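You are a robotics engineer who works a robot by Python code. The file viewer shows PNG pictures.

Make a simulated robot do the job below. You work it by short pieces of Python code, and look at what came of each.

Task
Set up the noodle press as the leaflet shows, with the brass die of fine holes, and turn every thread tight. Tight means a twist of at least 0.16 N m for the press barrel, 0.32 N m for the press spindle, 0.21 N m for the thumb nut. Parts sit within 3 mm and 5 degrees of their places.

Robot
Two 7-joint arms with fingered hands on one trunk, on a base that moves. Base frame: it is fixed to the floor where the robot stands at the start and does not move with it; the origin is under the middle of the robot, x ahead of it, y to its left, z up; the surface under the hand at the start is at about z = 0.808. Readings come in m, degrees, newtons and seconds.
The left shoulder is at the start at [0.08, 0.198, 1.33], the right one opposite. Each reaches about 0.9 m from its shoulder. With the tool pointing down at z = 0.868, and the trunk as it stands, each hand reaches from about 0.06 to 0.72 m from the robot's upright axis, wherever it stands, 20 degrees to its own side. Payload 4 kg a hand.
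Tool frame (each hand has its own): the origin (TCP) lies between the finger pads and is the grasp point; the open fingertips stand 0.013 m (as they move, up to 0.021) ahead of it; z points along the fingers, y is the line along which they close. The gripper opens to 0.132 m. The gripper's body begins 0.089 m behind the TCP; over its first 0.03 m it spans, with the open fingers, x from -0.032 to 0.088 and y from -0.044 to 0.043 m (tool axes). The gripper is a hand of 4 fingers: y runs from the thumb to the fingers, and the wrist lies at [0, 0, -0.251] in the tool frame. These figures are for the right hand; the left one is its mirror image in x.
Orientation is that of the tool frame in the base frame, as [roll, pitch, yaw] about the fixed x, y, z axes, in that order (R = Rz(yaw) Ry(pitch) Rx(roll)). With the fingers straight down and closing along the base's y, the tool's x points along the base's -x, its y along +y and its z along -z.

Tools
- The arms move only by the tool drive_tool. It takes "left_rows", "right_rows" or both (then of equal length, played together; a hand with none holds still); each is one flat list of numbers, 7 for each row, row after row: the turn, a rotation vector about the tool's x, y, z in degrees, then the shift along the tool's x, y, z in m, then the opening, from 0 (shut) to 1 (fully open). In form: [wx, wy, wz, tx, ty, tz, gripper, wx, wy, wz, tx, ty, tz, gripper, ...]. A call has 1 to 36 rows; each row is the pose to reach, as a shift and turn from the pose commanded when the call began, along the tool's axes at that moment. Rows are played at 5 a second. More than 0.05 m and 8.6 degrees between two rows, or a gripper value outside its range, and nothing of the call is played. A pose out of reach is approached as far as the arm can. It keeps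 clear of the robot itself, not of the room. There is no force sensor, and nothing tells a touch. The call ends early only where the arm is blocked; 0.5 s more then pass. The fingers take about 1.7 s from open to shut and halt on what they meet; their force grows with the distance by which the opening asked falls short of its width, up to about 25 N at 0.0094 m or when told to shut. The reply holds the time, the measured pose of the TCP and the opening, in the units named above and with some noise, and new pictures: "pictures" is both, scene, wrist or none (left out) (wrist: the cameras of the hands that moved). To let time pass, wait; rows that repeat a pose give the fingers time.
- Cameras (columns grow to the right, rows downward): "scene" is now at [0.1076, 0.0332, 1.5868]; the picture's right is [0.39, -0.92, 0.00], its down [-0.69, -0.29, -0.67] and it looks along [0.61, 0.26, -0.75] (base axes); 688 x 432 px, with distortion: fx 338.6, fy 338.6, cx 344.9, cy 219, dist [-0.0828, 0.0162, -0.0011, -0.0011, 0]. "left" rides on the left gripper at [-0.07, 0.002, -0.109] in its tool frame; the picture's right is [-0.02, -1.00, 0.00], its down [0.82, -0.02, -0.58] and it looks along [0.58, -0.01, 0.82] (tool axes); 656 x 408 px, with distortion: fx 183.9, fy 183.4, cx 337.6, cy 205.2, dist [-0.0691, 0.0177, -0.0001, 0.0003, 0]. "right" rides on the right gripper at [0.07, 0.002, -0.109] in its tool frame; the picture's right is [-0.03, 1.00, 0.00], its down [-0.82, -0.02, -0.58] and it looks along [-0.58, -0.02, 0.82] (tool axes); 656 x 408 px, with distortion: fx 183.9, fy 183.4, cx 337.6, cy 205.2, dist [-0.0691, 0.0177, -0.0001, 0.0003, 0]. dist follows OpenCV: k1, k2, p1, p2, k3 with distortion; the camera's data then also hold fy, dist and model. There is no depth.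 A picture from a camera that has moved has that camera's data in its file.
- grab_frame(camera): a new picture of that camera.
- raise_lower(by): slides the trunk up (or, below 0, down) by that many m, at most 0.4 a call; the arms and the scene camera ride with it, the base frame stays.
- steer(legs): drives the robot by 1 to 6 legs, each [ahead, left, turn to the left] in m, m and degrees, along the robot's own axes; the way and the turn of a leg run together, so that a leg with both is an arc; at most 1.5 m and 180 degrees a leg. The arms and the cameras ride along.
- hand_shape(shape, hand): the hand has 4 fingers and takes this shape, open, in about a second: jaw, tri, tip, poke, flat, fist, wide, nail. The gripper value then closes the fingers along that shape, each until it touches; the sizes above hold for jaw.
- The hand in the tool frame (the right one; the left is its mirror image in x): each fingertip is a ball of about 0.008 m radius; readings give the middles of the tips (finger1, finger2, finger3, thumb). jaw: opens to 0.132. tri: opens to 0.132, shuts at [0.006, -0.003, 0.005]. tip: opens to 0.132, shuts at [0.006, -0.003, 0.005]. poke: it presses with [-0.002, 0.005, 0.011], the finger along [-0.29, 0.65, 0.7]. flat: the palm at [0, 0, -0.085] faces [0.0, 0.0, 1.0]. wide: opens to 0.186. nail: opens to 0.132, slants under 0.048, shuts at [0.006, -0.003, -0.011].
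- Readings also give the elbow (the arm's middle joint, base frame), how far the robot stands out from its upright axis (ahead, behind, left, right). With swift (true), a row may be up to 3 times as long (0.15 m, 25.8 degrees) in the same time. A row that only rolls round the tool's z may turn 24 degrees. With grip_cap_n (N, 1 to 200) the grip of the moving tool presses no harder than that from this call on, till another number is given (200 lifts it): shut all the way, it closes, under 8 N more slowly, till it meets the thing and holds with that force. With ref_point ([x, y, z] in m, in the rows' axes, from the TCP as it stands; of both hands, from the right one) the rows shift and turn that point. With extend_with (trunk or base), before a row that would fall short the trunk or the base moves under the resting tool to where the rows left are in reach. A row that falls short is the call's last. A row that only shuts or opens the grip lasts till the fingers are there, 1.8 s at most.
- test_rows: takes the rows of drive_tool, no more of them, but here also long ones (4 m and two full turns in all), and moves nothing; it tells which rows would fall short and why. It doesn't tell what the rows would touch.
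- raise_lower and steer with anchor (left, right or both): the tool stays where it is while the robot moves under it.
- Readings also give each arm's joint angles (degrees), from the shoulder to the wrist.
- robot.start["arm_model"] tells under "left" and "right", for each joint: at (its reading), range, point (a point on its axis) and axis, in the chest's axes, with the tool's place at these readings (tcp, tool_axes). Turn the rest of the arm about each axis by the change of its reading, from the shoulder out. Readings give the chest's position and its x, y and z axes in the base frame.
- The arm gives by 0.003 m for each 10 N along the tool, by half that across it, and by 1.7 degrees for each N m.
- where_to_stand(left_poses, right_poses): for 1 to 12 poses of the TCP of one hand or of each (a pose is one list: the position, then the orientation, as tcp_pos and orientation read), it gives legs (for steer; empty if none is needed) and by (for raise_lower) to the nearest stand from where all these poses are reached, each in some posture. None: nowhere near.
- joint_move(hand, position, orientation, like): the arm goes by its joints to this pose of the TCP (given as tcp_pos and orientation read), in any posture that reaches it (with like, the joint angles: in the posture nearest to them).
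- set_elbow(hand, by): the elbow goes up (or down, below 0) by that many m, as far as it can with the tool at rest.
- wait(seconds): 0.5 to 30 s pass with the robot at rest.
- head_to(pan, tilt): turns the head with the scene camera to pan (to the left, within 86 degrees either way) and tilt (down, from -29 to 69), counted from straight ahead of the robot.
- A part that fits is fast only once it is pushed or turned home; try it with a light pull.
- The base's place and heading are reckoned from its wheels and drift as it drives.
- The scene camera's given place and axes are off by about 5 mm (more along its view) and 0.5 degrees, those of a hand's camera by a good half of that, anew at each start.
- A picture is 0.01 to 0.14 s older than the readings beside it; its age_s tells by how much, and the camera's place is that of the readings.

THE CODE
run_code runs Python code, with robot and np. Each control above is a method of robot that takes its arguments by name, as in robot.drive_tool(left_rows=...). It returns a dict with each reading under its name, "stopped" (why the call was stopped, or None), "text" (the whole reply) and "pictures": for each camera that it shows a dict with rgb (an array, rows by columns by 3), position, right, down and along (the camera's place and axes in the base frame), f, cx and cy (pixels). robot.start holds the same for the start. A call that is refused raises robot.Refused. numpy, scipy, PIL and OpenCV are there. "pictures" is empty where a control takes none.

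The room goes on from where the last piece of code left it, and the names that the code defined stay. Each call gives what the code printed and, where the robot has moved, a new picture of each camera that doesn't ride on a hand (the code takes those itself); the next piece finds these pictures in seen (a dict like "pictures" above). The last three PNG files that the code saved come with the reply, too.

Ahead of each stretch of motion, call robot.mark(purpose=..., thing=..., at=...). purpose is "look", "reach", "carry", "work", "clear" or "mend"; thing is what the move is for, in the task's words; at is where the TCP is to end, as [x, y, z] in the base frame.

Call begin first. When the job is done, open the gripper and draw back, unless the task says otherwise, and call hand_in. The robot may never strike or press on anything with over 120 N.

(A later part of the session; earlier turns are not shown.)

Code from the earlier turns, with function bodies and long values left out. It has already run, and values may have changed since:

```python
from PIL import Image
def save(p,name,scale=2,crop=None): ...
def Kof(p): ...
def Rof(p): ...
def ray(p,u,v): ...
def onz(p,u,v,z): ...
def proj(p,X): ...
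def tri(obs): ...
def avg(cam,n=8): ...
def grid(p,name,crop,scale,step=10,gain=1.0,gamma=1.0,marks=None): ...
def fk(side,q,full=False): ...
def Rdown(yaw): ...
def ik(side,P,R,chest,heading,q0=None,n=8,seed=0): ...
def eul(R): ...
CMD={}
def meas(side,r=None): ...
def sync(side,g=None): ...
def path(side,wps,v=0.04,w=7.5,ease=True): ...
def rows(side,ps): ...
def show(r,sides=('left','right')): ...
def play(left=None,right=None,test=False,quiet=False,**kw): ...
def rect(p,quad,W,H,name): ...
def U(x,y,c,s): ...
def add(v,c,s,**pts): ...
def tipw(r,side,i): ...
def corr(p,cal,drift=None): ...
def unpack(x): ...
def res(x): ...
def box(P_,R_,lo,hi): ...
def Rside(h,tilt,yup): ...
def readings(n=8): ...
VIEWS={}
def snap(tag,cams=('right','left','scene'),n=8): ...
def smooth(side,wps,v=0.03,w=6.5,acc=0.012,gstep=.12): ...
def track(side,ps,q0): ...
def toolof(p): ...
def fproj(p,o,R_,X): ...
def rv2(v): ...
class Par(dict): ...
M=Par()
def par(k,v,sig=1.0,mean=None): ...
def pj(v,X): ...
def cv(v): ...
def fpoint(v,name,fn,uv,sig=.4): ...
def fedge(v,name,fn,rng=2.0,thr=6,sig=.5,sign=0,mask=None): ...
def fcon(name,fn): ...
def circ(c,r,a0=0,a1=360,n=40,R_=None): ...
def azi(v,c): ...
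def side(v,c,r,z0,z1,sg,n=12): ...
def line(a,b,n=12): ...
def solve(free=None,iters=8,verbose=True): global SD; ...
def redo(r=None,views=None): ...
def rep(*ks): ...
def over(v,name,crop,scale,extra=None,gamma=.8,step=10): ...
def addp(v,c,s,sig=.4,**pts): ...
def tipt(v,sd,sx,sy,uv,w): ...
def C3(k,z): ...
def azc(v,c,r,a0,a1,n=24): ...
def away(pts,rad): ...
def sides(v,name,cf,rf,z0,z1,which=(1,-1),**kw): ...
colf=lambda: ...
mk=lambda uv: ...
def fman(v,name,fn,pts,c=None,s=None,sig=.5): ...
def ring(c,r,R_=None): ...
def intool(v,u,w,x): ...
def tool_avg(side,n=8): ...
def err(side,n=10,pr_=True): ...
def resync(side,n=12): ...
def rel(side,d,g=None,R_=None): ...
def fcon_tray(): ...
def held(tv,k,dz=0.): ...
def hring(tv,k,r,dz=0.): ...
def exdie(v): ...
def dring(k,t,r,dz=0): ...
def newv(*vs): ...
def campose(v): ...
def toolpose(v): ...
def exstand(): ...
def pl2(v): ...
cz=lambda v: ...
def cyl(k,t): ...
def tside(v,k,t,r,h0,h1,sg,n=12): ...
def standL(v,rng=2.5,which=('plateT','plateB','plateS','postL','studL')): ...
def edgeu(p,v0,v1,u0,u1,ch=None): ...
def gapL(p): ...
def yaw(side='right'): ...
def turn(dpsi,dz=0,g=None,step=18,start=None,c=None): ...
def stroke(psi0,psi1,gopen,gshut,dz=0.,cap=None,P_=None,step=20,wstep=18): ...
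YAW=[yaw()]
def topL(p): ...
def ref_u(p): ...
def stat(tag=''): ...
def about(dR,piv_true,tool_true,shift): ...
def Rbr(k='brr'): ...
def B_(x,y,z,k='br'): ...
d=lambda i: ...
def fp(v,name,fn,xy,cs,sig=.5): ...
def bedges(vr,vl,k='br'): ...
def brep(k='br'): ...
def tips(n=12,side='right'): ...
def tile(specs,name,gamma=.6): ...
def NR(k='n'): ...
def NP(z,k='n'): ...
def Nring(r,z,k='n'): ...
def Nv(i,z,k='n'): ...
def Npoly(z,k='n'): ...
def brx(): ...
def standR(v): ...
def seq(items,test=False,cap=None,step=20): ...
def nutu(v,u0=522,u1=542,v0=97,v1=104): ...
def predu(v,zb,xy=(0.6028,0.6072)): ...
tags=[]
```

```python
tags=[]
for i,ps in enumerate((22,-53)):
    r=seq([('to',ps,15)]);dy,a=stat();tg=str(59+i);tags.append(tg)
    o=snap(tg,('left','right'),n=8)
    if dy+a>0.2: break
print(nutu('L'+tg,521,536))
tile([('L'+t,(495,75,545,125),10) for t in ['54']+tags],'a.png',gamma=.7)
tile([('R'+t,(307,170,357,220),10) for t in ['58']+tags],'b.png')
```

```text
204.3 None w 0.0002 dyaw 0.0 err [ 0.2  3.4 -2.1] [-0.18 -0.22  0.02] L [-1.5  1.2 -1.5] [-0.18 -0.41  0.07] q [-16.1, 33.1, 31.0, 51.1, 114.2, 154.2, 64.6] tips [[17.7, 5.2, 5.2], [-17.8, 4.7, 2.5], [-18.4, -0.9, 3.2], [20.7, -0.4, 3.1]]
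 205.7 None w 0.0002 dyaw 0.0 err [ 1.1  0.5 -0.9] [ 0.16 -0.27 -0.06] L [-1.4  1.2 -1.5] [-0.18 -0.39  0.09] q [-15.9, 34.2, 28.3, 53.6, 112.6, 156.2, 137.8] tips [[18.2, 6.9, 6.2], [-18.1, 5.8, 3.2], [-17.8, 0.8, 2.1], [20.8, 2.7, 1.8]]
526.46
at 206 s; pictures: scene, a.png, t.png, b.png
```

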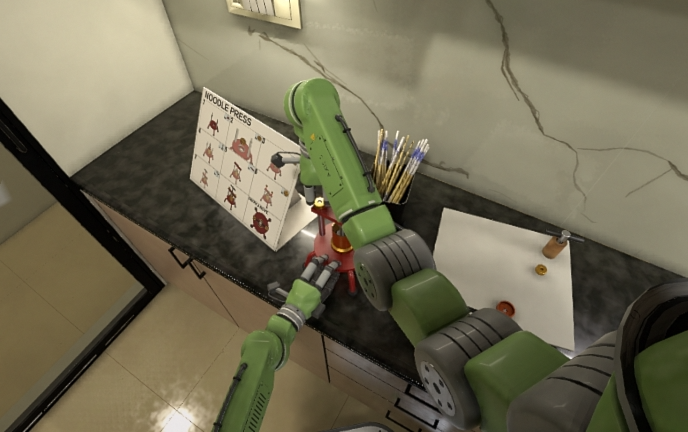

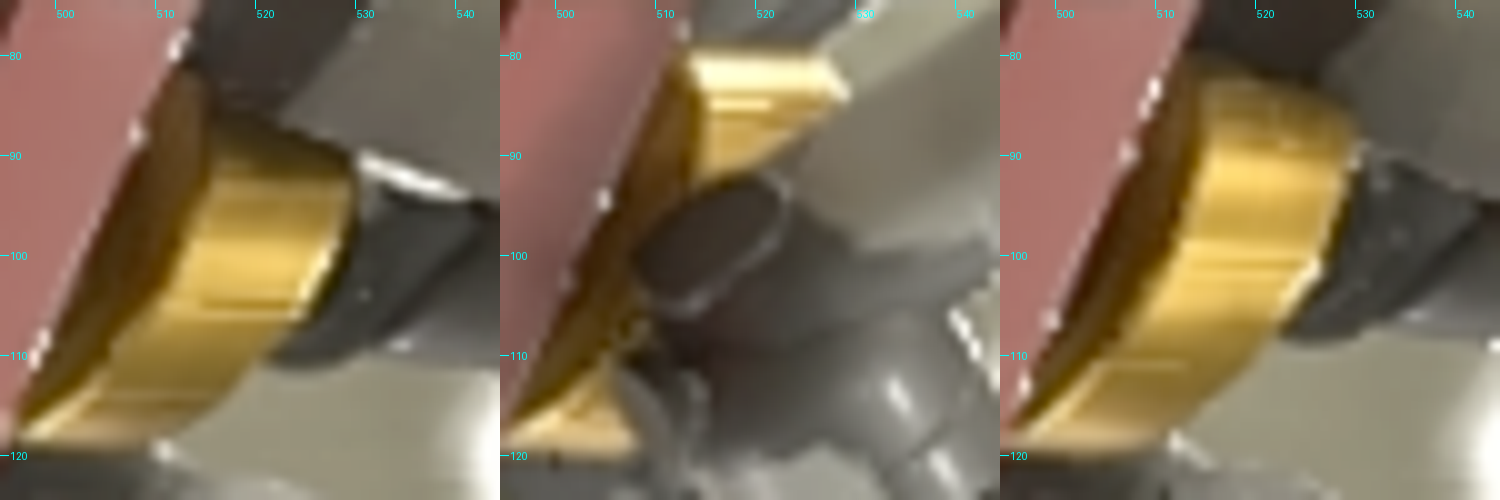

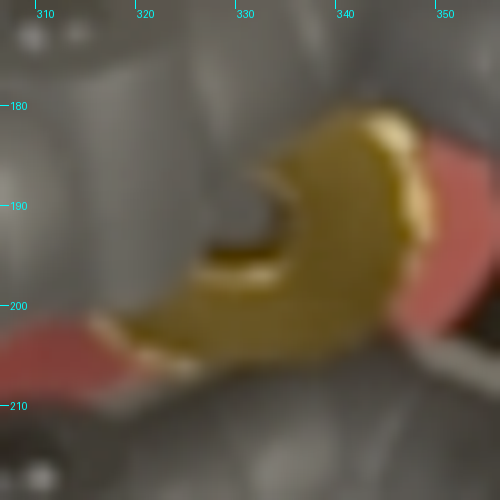

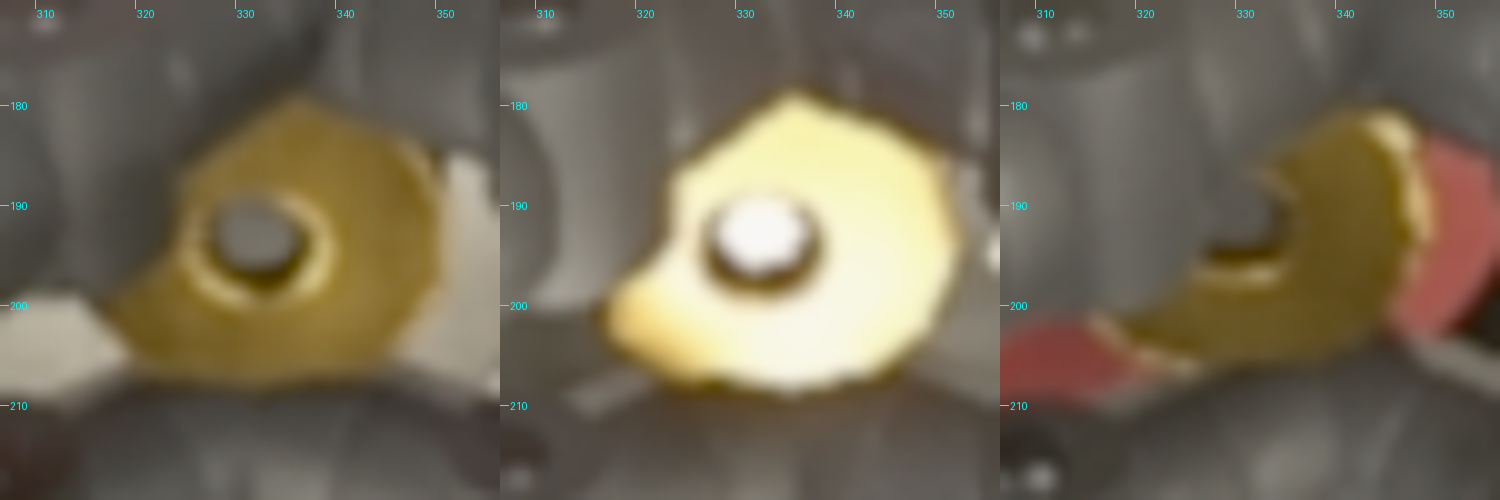

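```python
import cv2
from scipy.optimize import least_squares
def rays(v,uv):
    p=VIEWS[v];K=np.array([[p['f'],0,p['cx']],[0,p['fy'],p['cy']],[0,0,1]])
    n=cv2.undistortPoints(np.array(uv,np.float64).reshape(-1,1,2),K,np.array(p['dist'],float)).reshape(-1,2)
    o,R_=campose(v);return o,np.c_[n,np.ones(len(n))]@R_.T
def spring(va,vb,draw=None):
    "hand motion from view va to vb (deg about world axes, mm), from features on the counter"
    def prep(v):
        g=VIEWS[v]['rgb'].astype(np.float32).mean(2);g=np.log(g+12);g=cv2.GaussianBlur(g,(0,0),.8)-cv2.GaussianBlur(g,(0,0),6)
        return np.clip(128+g*420,0,255).astype(np.uint8)
    A,B=prep(va),prep(vb);H,W=A.shape;m=np.full((H,W),255,np.uint8)
    cv2.fillPoly(m,[np.array([(0,408),(60,385),(170,290),(160,215),(215,165),(290,140),(390,140),(450,160),(495,200),(500,290),(570,385),(656,408)])],0)
    p=cv2.goodFeaturesToTrack(A,700,0.004,6,mask=m,blockSize=7)
    q,st,e=cv2.calcOpticalFlowPyrLK(A,B,p,None,winSize=(17,17),maxLevel=2,criteria=(3,50,.003))
    p=p[st[:,0]==1,0];q=q[st[:,0]==1,0];o,dd=rays(va,p);t=(0.810-o[2])/dd[:,2];X=o+dd*t[:,None]
    ok=(dd[:,2]<-.15)&(X[:,0]>0.50)&(X[:,0]<1.0)&(np.hypot(*(X[:,:2]-M['col'][:2]).T)>0.0)
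    # leave out whatever stands on the counter near the press
    for z,r_ in ((0.884,0.085),(0.85,0.11),(0.93,0.08),(0.99,0.085)):
        Y=o+dd*((z-o[2])/dd[:,2])[:,None];ok&=np.hypot(*(Y[:,:2]-M['col'][:2]).T)>r_
    p,q,X=p[ok],q[ok],X[ok];o,R_=campose(va);T=toolpose(va)[0]
    def res(x):
        dR=rv2(x[:3]);return (fproj(VIEWS[va],T+dR@(o-T)+x[3:],dR@R_,X)-q).ravel()
    s=least_squares(res,np.zeros(6),loss='cauchy',f_scale=.15,x_scale=[1,1,1,.2,.2,.2]);e=np.linalg.norm(res(s.x).reshape(-1,2),axis=1)
    print(va,vb,'n',len(p),'inl',(e<.25).sum(),'rot deg',np.degrees(s.x[:3]).round(3),'mm',(s.x[3:]*1000).round(2),'-> twist N m',round(-np.degrees(s.x[2])/1.7,3))
    if draw:
        im=cv2.resize(VIEWS[va]['rgb'],None,fx=2,fy=2)
        for a,b,ee in zip(p,q,e): cv2.line(im,tuple((a*2).astype(int).tolist()),tuple((a*2+(b-a)*20).astype(int).tolist()),(0,255,0) if ee<.25 else (255,0,0),1);cv2.circle(im,tuple((a*2).astype(int).tolist()),2,(0,255,255),-1)
        Image.fromarray(im).save(draw)
    return s.x
o=snap('60',('right','left'),n=24)
r=seq([('g',.36)]);stat()
o=snap('61',('right','left','scene'),n=24)
x=spring('R60','R61','a.png')
tile([('R61',(287,150,377,240),8),('L61',(480,55,570,145),8)],'b.png')
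```

```text
207.6 None w 0.0479 dyaw -0.1 err [-0.9 -1.6 -1.8] [-0.04 -0.15 -0.03] L [-1.5  1.2 -1.5] [-0.17 -0.4   0.09] q [-15.9, 33.7, 28.7, 53.7, 112.3, 156.6, 137.5] tips [[17.5, 32.4, 5.7], [-17.8, 32.1, 5.3], [-17.6, -31.7, 4.6], [19.6, -32.4, 4.6]]
R60 R61 n 159 inl 82 rot deg [-0.759  0.075 -0.256] mm [-2.53  0.45 -0.53] -> twist N m 0.151
at 208 s; pictures: scene, a.png, t.png, b.png
```

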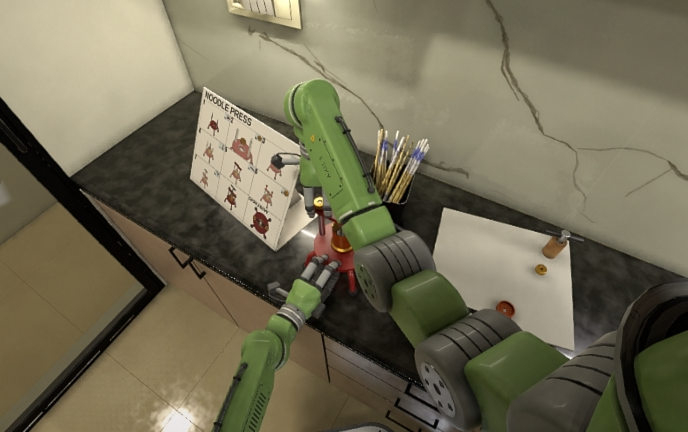

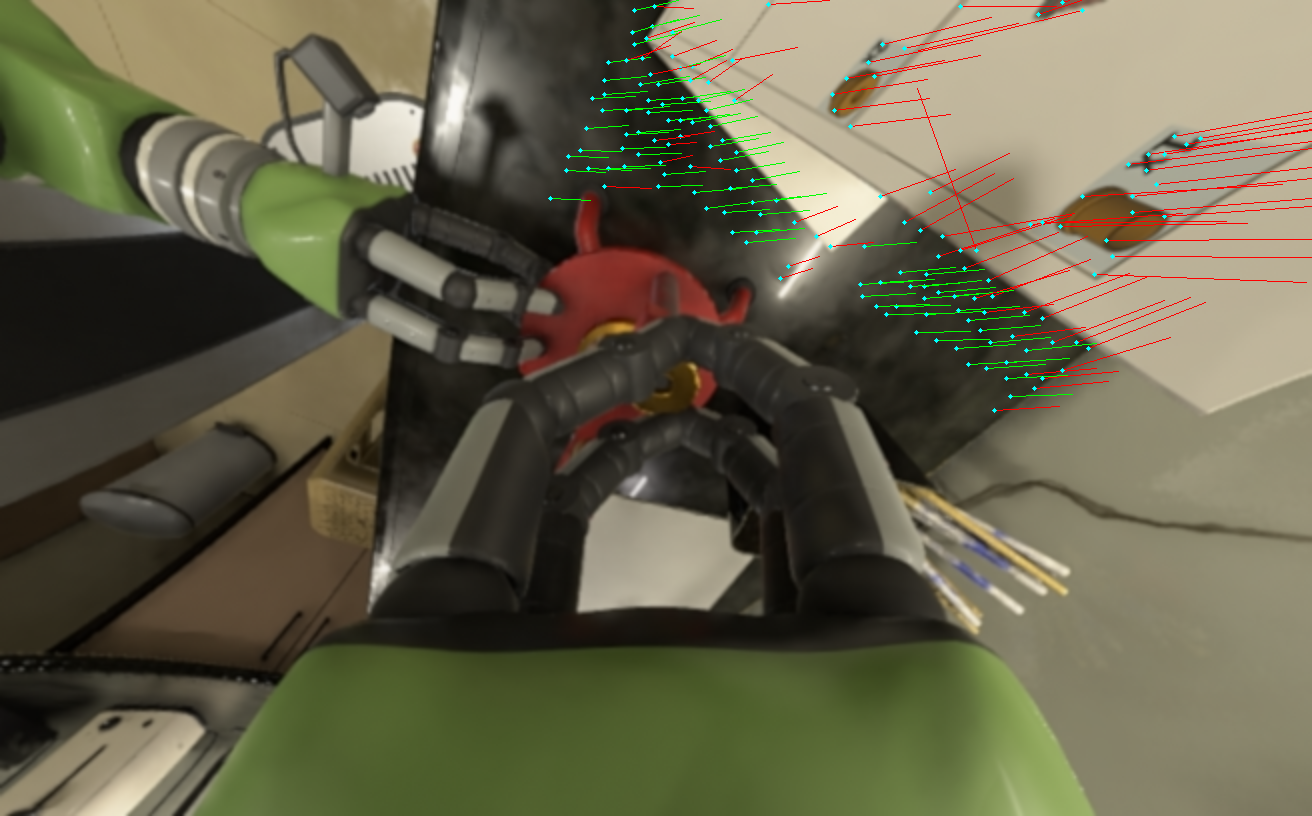

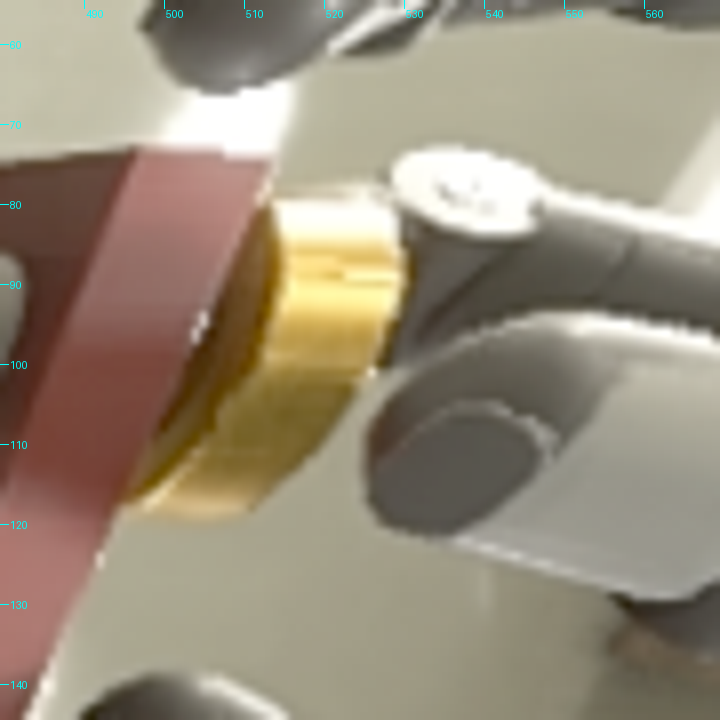

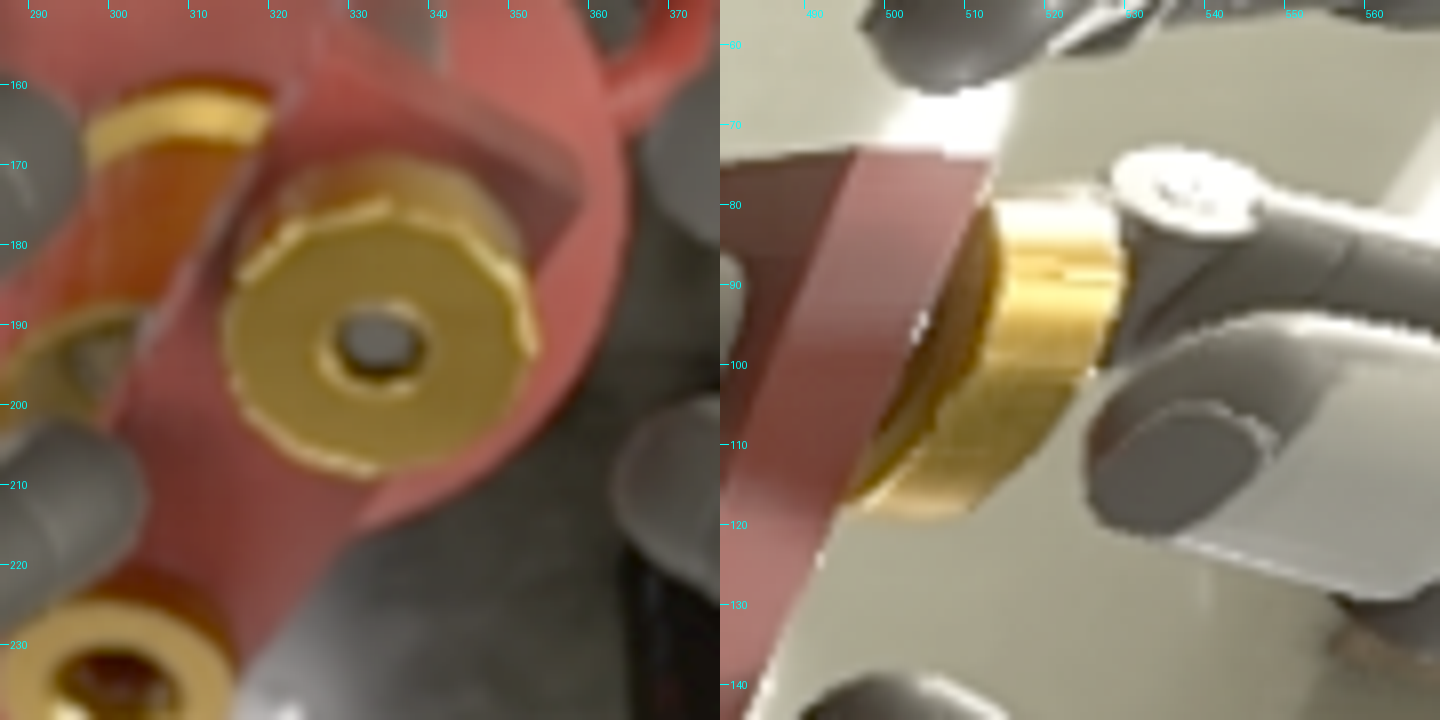

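```python
NL=np.array([0.6033,0.6072,1.011])
def pinch_pose(c,psi,g,off=0.0183): return (np.array(c)+off*np.array([np.cos(np.radians(psi)),np.sin(np.radians(psi)),0]),Rdown(psi),g)
robot.mark(purpose='work',thing='thumb nut',at=[float(x) for x in pinch_pose(NL,45,.3)[0].round(4)])
P0,R0,g0=CMD['right']
pr=turn(74,g=.31,step=19)
T=pinch_pose(NL,45,.31)
pr+=[(P0+(T[0]-P0)*f,Rdown(21+24*k/3),.31) for k,f in ((1,.3),(2,.7),(3,1.))]
r=play(right=pr,quiet=True);YAW[0]=45;stat()
o=snap('62',n=12)
tile([('R62',(277,130,397,230),7),('L62',(470,55,570,155),7)],'b.png')
```

```text
209.7 None w 0.0393 dyaw 0.1 err [-0.   0.9 -1.6] [-0.13 -0.24  0.18] L [-1.4  1.  -1.5] [-0.1  -0.38  0.05] q [-15.5, 34.4, 40.7, 33.5, 126.2, 139.3, 52.9] tips [[18.0, 28.8, 4.7], [-18.3, 27.7, 5.5], [-17.9, -27.7, 5.0], [19.0, -27.9, 6.6]]
at 210 s; pictures: scene, t.png, b.png
```

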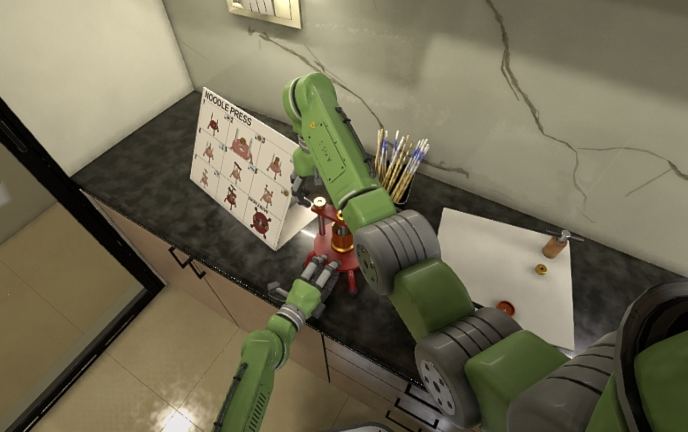

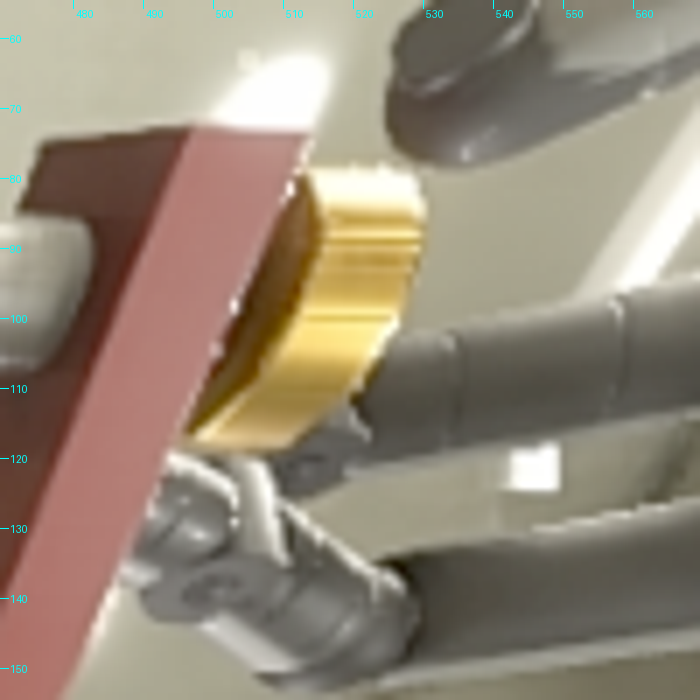

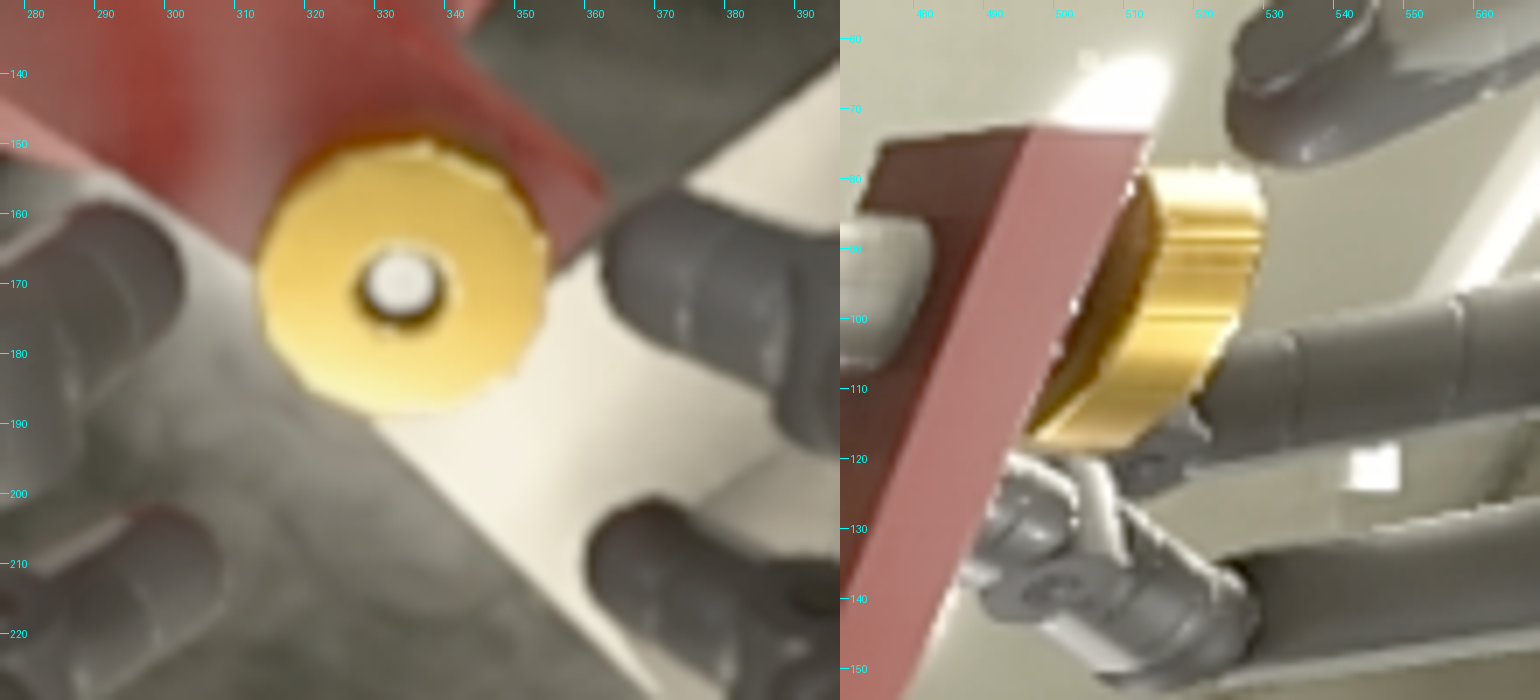

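```python
r=seq([('g',0.)],cap=25);stat()
o=snap('63',('right','left'),n=12)
pr=[pinch_pose(NL,45-4*k,0.) for k in range(1,6)]
r=play(right=pr,quiet=True);YAW[0]=25;stat()
o=snap('64',('right','left'),n=24)
tile([('R63',(292,135,377,205),8),('R64',(292,135,377,205),8)],'a.png')
tile([('L62',(490,65,550,135),8),('L63',(490,65,550,135),8),('L64',(490,65,550,135),8)],'b.png')
```

```text
211.0 None w 0.016 dyaw 0.1 err [ 0.   0.7 -1.8] [-0.16 -0.23  0.12] L [-1.4  1.  -1.5] [-0.11 -0.38  0.05] q [-15.5, 34.4, 40.7, 33.5, 126.1, 139.3, 52.9] tips [[17.6, 21.5, 4.9], [-18.2, 11.2, 5.6], [-18.4, -9.5, 6.6], [19.4, -19.6, 5.6]]
 212.4 None w 0.0135 dyaw 0.6 err [-0.1 -0.8 -3.5] [ 0.01 -0.31  0.56] L [-1.4  0.9 -1.4] [-0.1  -0.38  0.06] q [-15.0, 33.7, 38.6, 37.9, 124.0, 142.2, 69.7] tips [[18.4, 20.1, 5.0], [-18.3, 5.9, 3.6], [-18.2, -3.3, 4.3], [16.7, -16.2, 4.4]]
at 212 s; pictures: scene, a.png, t.png, b.png
```

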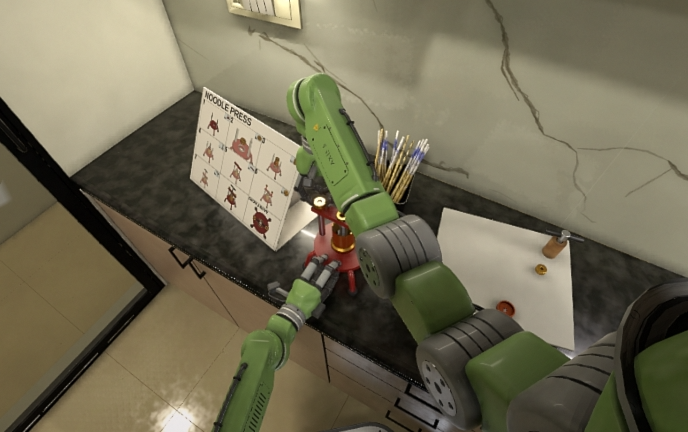

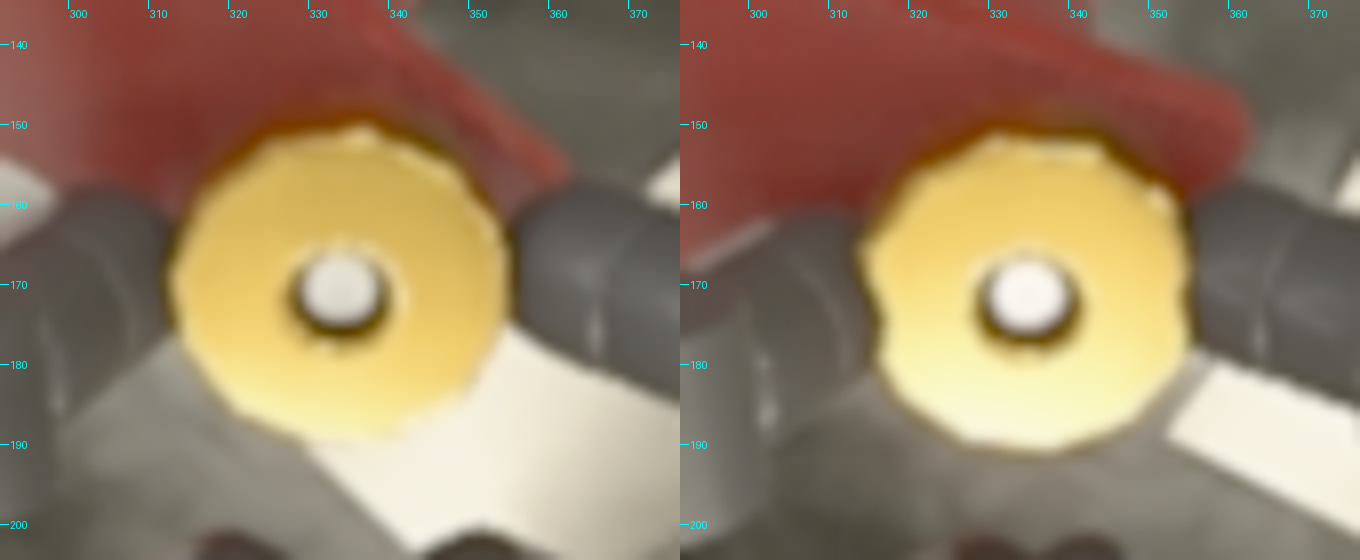

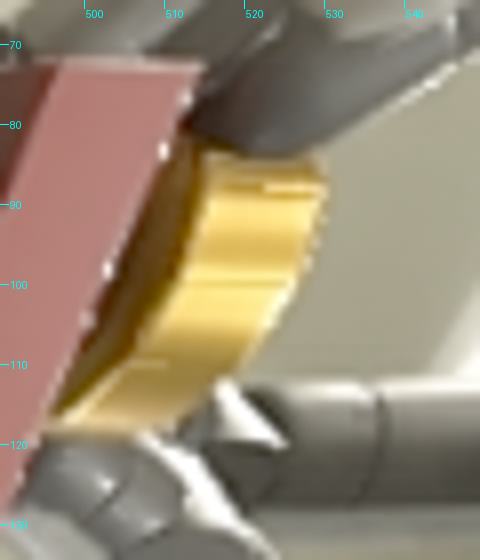

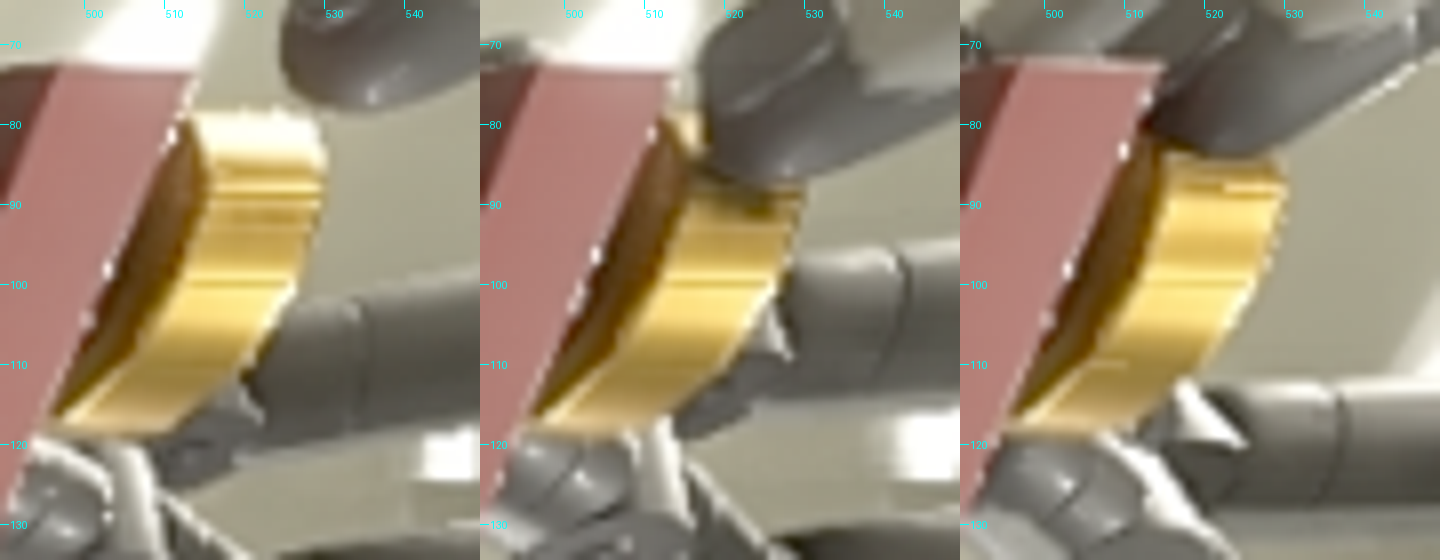

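```python
pr=[pinch_pose(NL,25-2.5*k,0.) for k in range(1,5)]
r=play(right=pr,quiet=True);YAW[0]=15;stat()
o=snap('65',('right','left'),n=24)
tile([('R64',(292,135,377,205),8),('R65',(292,135,377,205),8)],'a.png')
tile([('L63',(490,65,550,135),8),('L64',(490,65,550,135),8),('L65',(490,65,550,135),8)],'b.png')
Image.fromarray(VIEWS['R65']['rgb']).resize((1312,816),Image.BICUBIC).save('c.png')
```

```text
213.6 None w 0.0126 dyaw 0.3 err [ 3.6  0.6 -2.7] [-0.15 -0.51  0.26] L [-1.3  1.  -1.5] [-0.1  -0.36  0.04] q [-14.5, 33.8, 37.5, 39.8, 122.5, 143.8, 78.3] tips [[18.4, 20.1, 5.0], [-18.3, 5.9, 3.6], [-18.2, -3.3, 4.3], [16.8, -14.6, 4.4]]
at 214 s; pictures: scene, t.png, b.png, c.png
```

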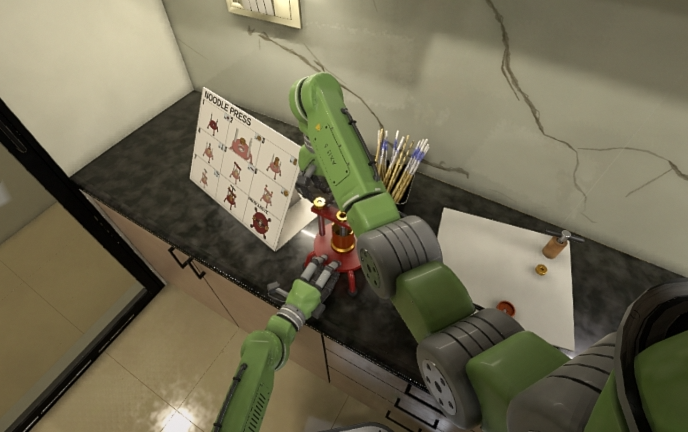

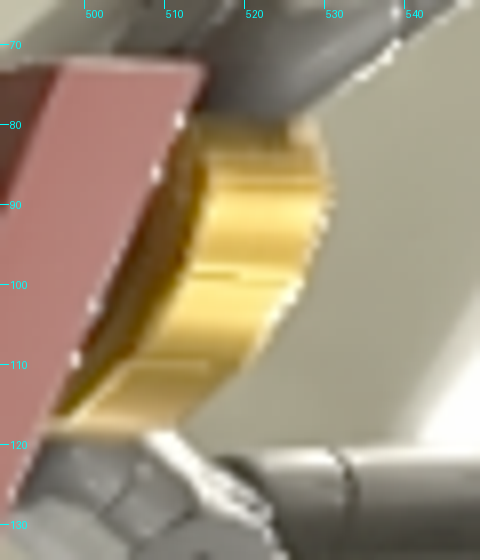

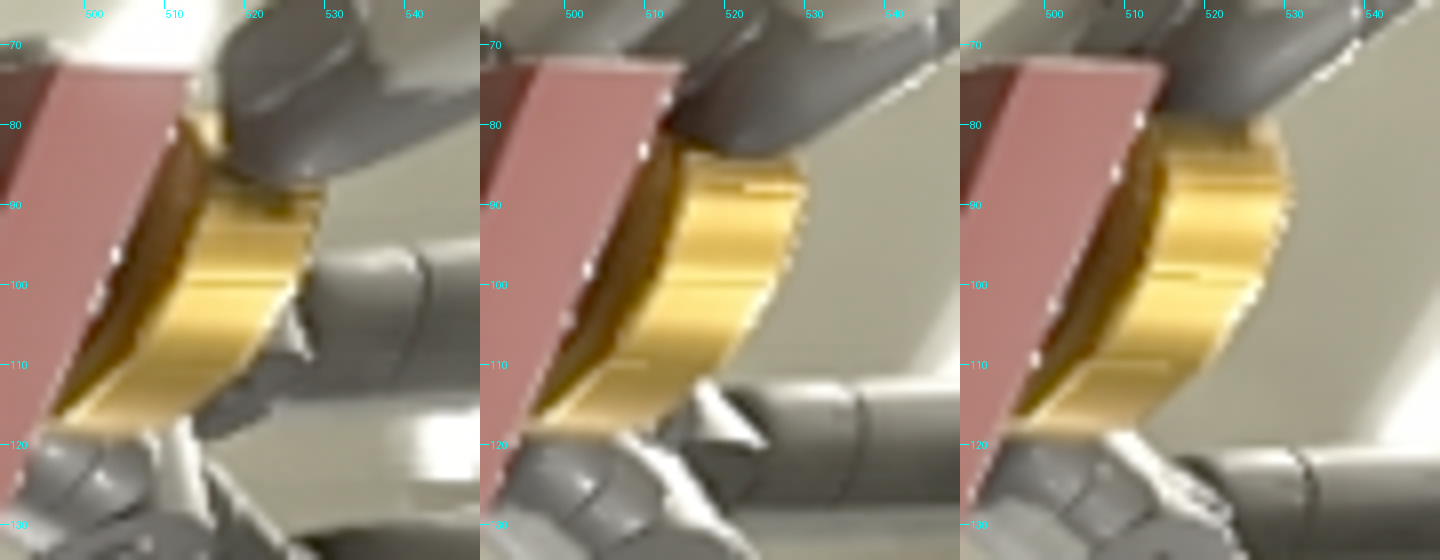

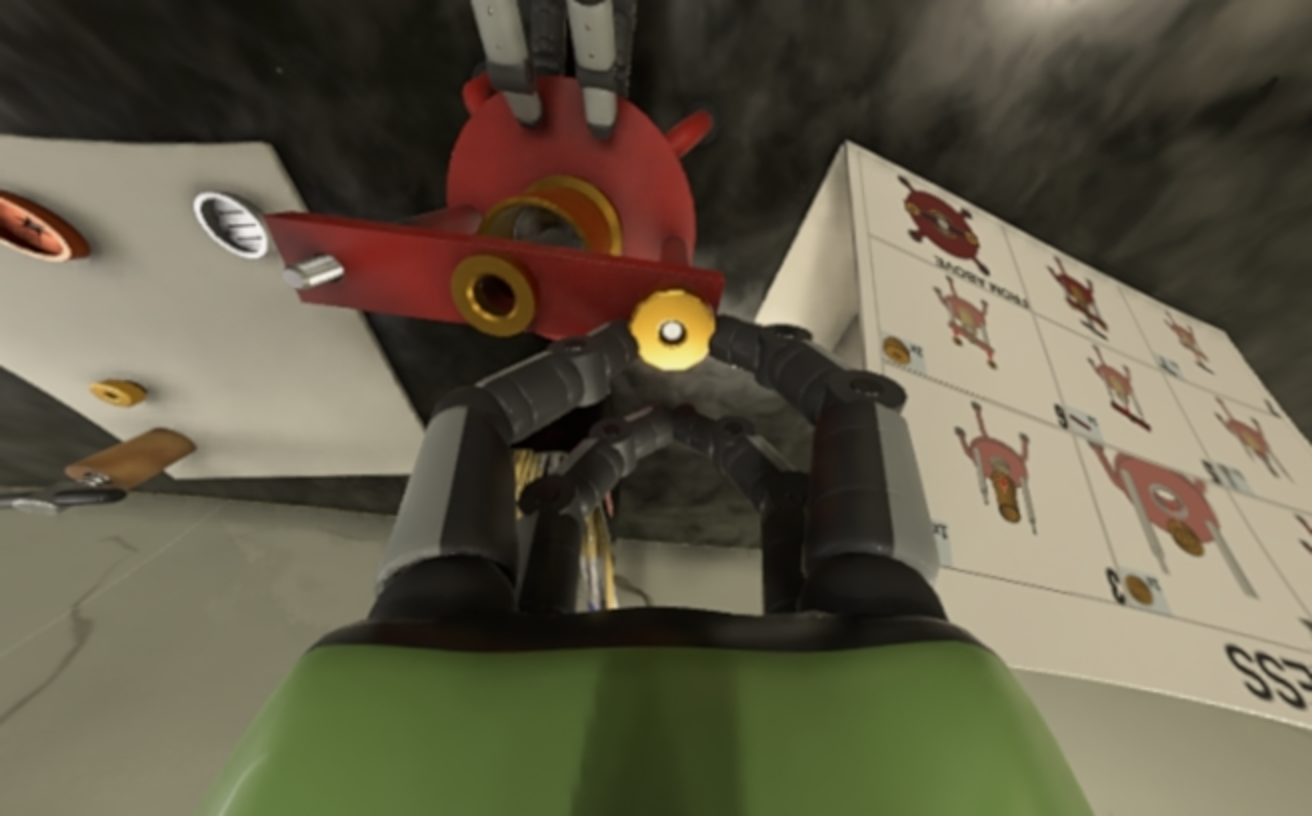

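```python
r=seq([('g',.33)]);stat()
o=snap('66',('right','left','scene'),n=24)
def spring(va,vb,draw=None):
    "hand motion from view va to vb (deg about world axes, mm); depth per feature is free round a rough model"
    def prep(v):
        g=VIEWS[v]['rgb'].astype(np.float32).mean(2);g=np.log(g+25);g=cv2.GaussianBlur(g,(0,0),.7)-cv2.GaussianBlur(g,(0,0),6)
        return np.clip(128+150*np.tanh(g*3.2)*.84,0,255).astype(np.uint8)
    A,B=prep(va),prep(vb);H,W=A.shape;m=np.full((H,W),255,np.uint8)
    cv2.fillPoly(m,[np.array([(75,408),(145,312),(160,290),(160,215),(215,155),(290,140),(390,140),(450,150),(495,200),(500,290),(510,312),(575,408)])],0)
    m[:9]=0;m[-9:]=0;m[:,:9]=0;m[:,-9:]=0
    p=cv2.goodFeaturesToTrack(A,900,0.006,6,mask=m,blockSize=7)
    q,st,e=cv2.calcOpticalFlowPyrLK(A,B,p,None,winSize=(15,15),maxLevel=2,criteria=(3,50,.003))
    pb,st2,e=cv2.calcOpticalFlowPyrLK(B,A,q,None,winSize=(15,15),maxLevel=2,criteria=(3,50,.003))
    ok=(st[:,0]==1)&(st2[:,0]==1)&(np.linalg.norm((pb-p)[:,0],axis=1)<.15);p=p[ok,0];q=q[ok,0]
    o,dd=rays(va,p);dd/=np.linalg.norm(dd,axis=1)[:,None]
    with np.errstate(all='ignore'):
        tc=np.where(dd[:,2]<0,(0.810-o[2])/dd[:,2],9);Xc=o+dd*tc[:,None];tf=np.where(dd[:,2]<0,-o[2]/dd[:,2],3);tw=np.where(dd[:,0]>0,(1.05-o[0])/dd[:,0],9)
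    t=np.minimum(np.where((Xc[:,0]>0.49),tc,np.minimum(tf,3)),tw);rho=1/t
    o,R_=campose(va);T=toolpose(va)[0]
    # structure tensors, to weigh each feature by how well it is pinned
    gx=cv2.Sobel(A.astype(np.float32),cv2.CV_32F,1,0,ksize=3)/8;gy=cv2.Sobel(A.astype(np.float32),cv2.CV_32F,0,1,ksize=3)/8
    S=[cv2.boxFilter(a,-1,(15,15))[p[:,1].astype(int),p[:,0].astype(int)] for a in (gx*gx,gx*gy,gy*gy)]
    Sm=np.stack([np.stack([S[0],S[1]],1),np.stack([S[1],S[2]],1)],1);Cov=np.linalg.inv(Sm)*0.25+np.eye(2)*.05**2
    def pred(x,rh):
        dR=rv2(x[:3]);return fproj(VIEWS[va],T+dR@(o-T)+x[3:],dR@R_,o+dd/rh[:,None])
    x=np.zeros(6);srho=np.full(len(p),.5)
    for it in range(8):
        J=(pred(x,rho+.1)-pred(x,rho))/.1;C=Cov+J[:,:,None]*J[:,None,:]*srho[:,None,None]**2;Lw=np.linalg.cholesky(np.linalg.inv(C)).transpose(0,2,1)
        def res(x): return np.einsum('nij,nj->ni',Lw,pred(x,rho)-q).ravel()
        s=least_squares(res,x,loss='cauchy',f_scale=1.,x_scale=[1,1,1,.2,.2,.2]);x=s.x
        z=((q-pred(x,rho))*J).sum(1)/((J*J).sum(1)+1e-9);srho=np.where(z>1.,np.clip(z,.5,6),.5)
    e=np.linalg.norm(res(x).reshape(-1,2),axis=1);sd=np.sqrt(np.diag(np.linalg.inv(s.jac.T@s.jac)))
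    print(va,vb,'n',len(p),'inl',(e<2).sum(),'rot deg',np.degrees(x[:3]).round(3),'+-',np.degrees(sd[2]).round(3),'mm',(x[3:]*1000).round(2),'-> twist N m',round(-np.degrees(x[2])/1.7,3))
    if draw:
        im=cv2.resize(VIEWS[va]['rgb'],None,fx=2,fy=2)
        for a,b,ee,sr in zip(p,q,e,srho): cv2.line(im,tuple((a*2).astype(int).tolist()),tuple((a*2+(b-a)*14).astype(int).tolist()),((0,255,0) if sr<1 else (0,120,255)) if ee<2 else (255,0,0),1);cv2.circle(im,tuple((a*2).astype(int).tolist()),2,(0,255,255),-1)
        Image.fromarray(im).save(draw)
    return x
x=spring('R60','R61','a.png');x=spring('R65','R66','b.png');x=spring('R62','R63')
```

```text
215.1 None w 0.0444 dyaw 0.2 err [ 0.6 -0.1 -1.2] [-0.25 -0.26  0.17] L [-1.4  1.  -1.5] [-0.1  -0.38  0.05] q [-14.6, 33.8, 37.5, 39.6, 122.5, 144.2, 78.2] tips [[18.6, 31.6, 4.8], [-18.6, 28.6, 4.4], [-18.3, -29.5, 4.9], [19.0, -30.2, 4.8]]
R60 R61 n 429 inl 248 rot deg [-0.109  0.167 -0.262] +- 0.003 mm [-2.24 -1.79 -1.53] -> twist N m 0.154
R65 R66 n 434 inl 357 rot deg [-0.069  0.234 -0.056] +- 0.01 mm [-4.09 -0.65  0.36] -> twist N m 0.033
R62 R63 n 445 inl 333 rot deg [-0.132  0.072  0.039] +- 0.002 mm [-0.23 -0.35 -0.13] -> twist N m -0.023
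at 215 s; pictures: scene, a.png, b.png
```

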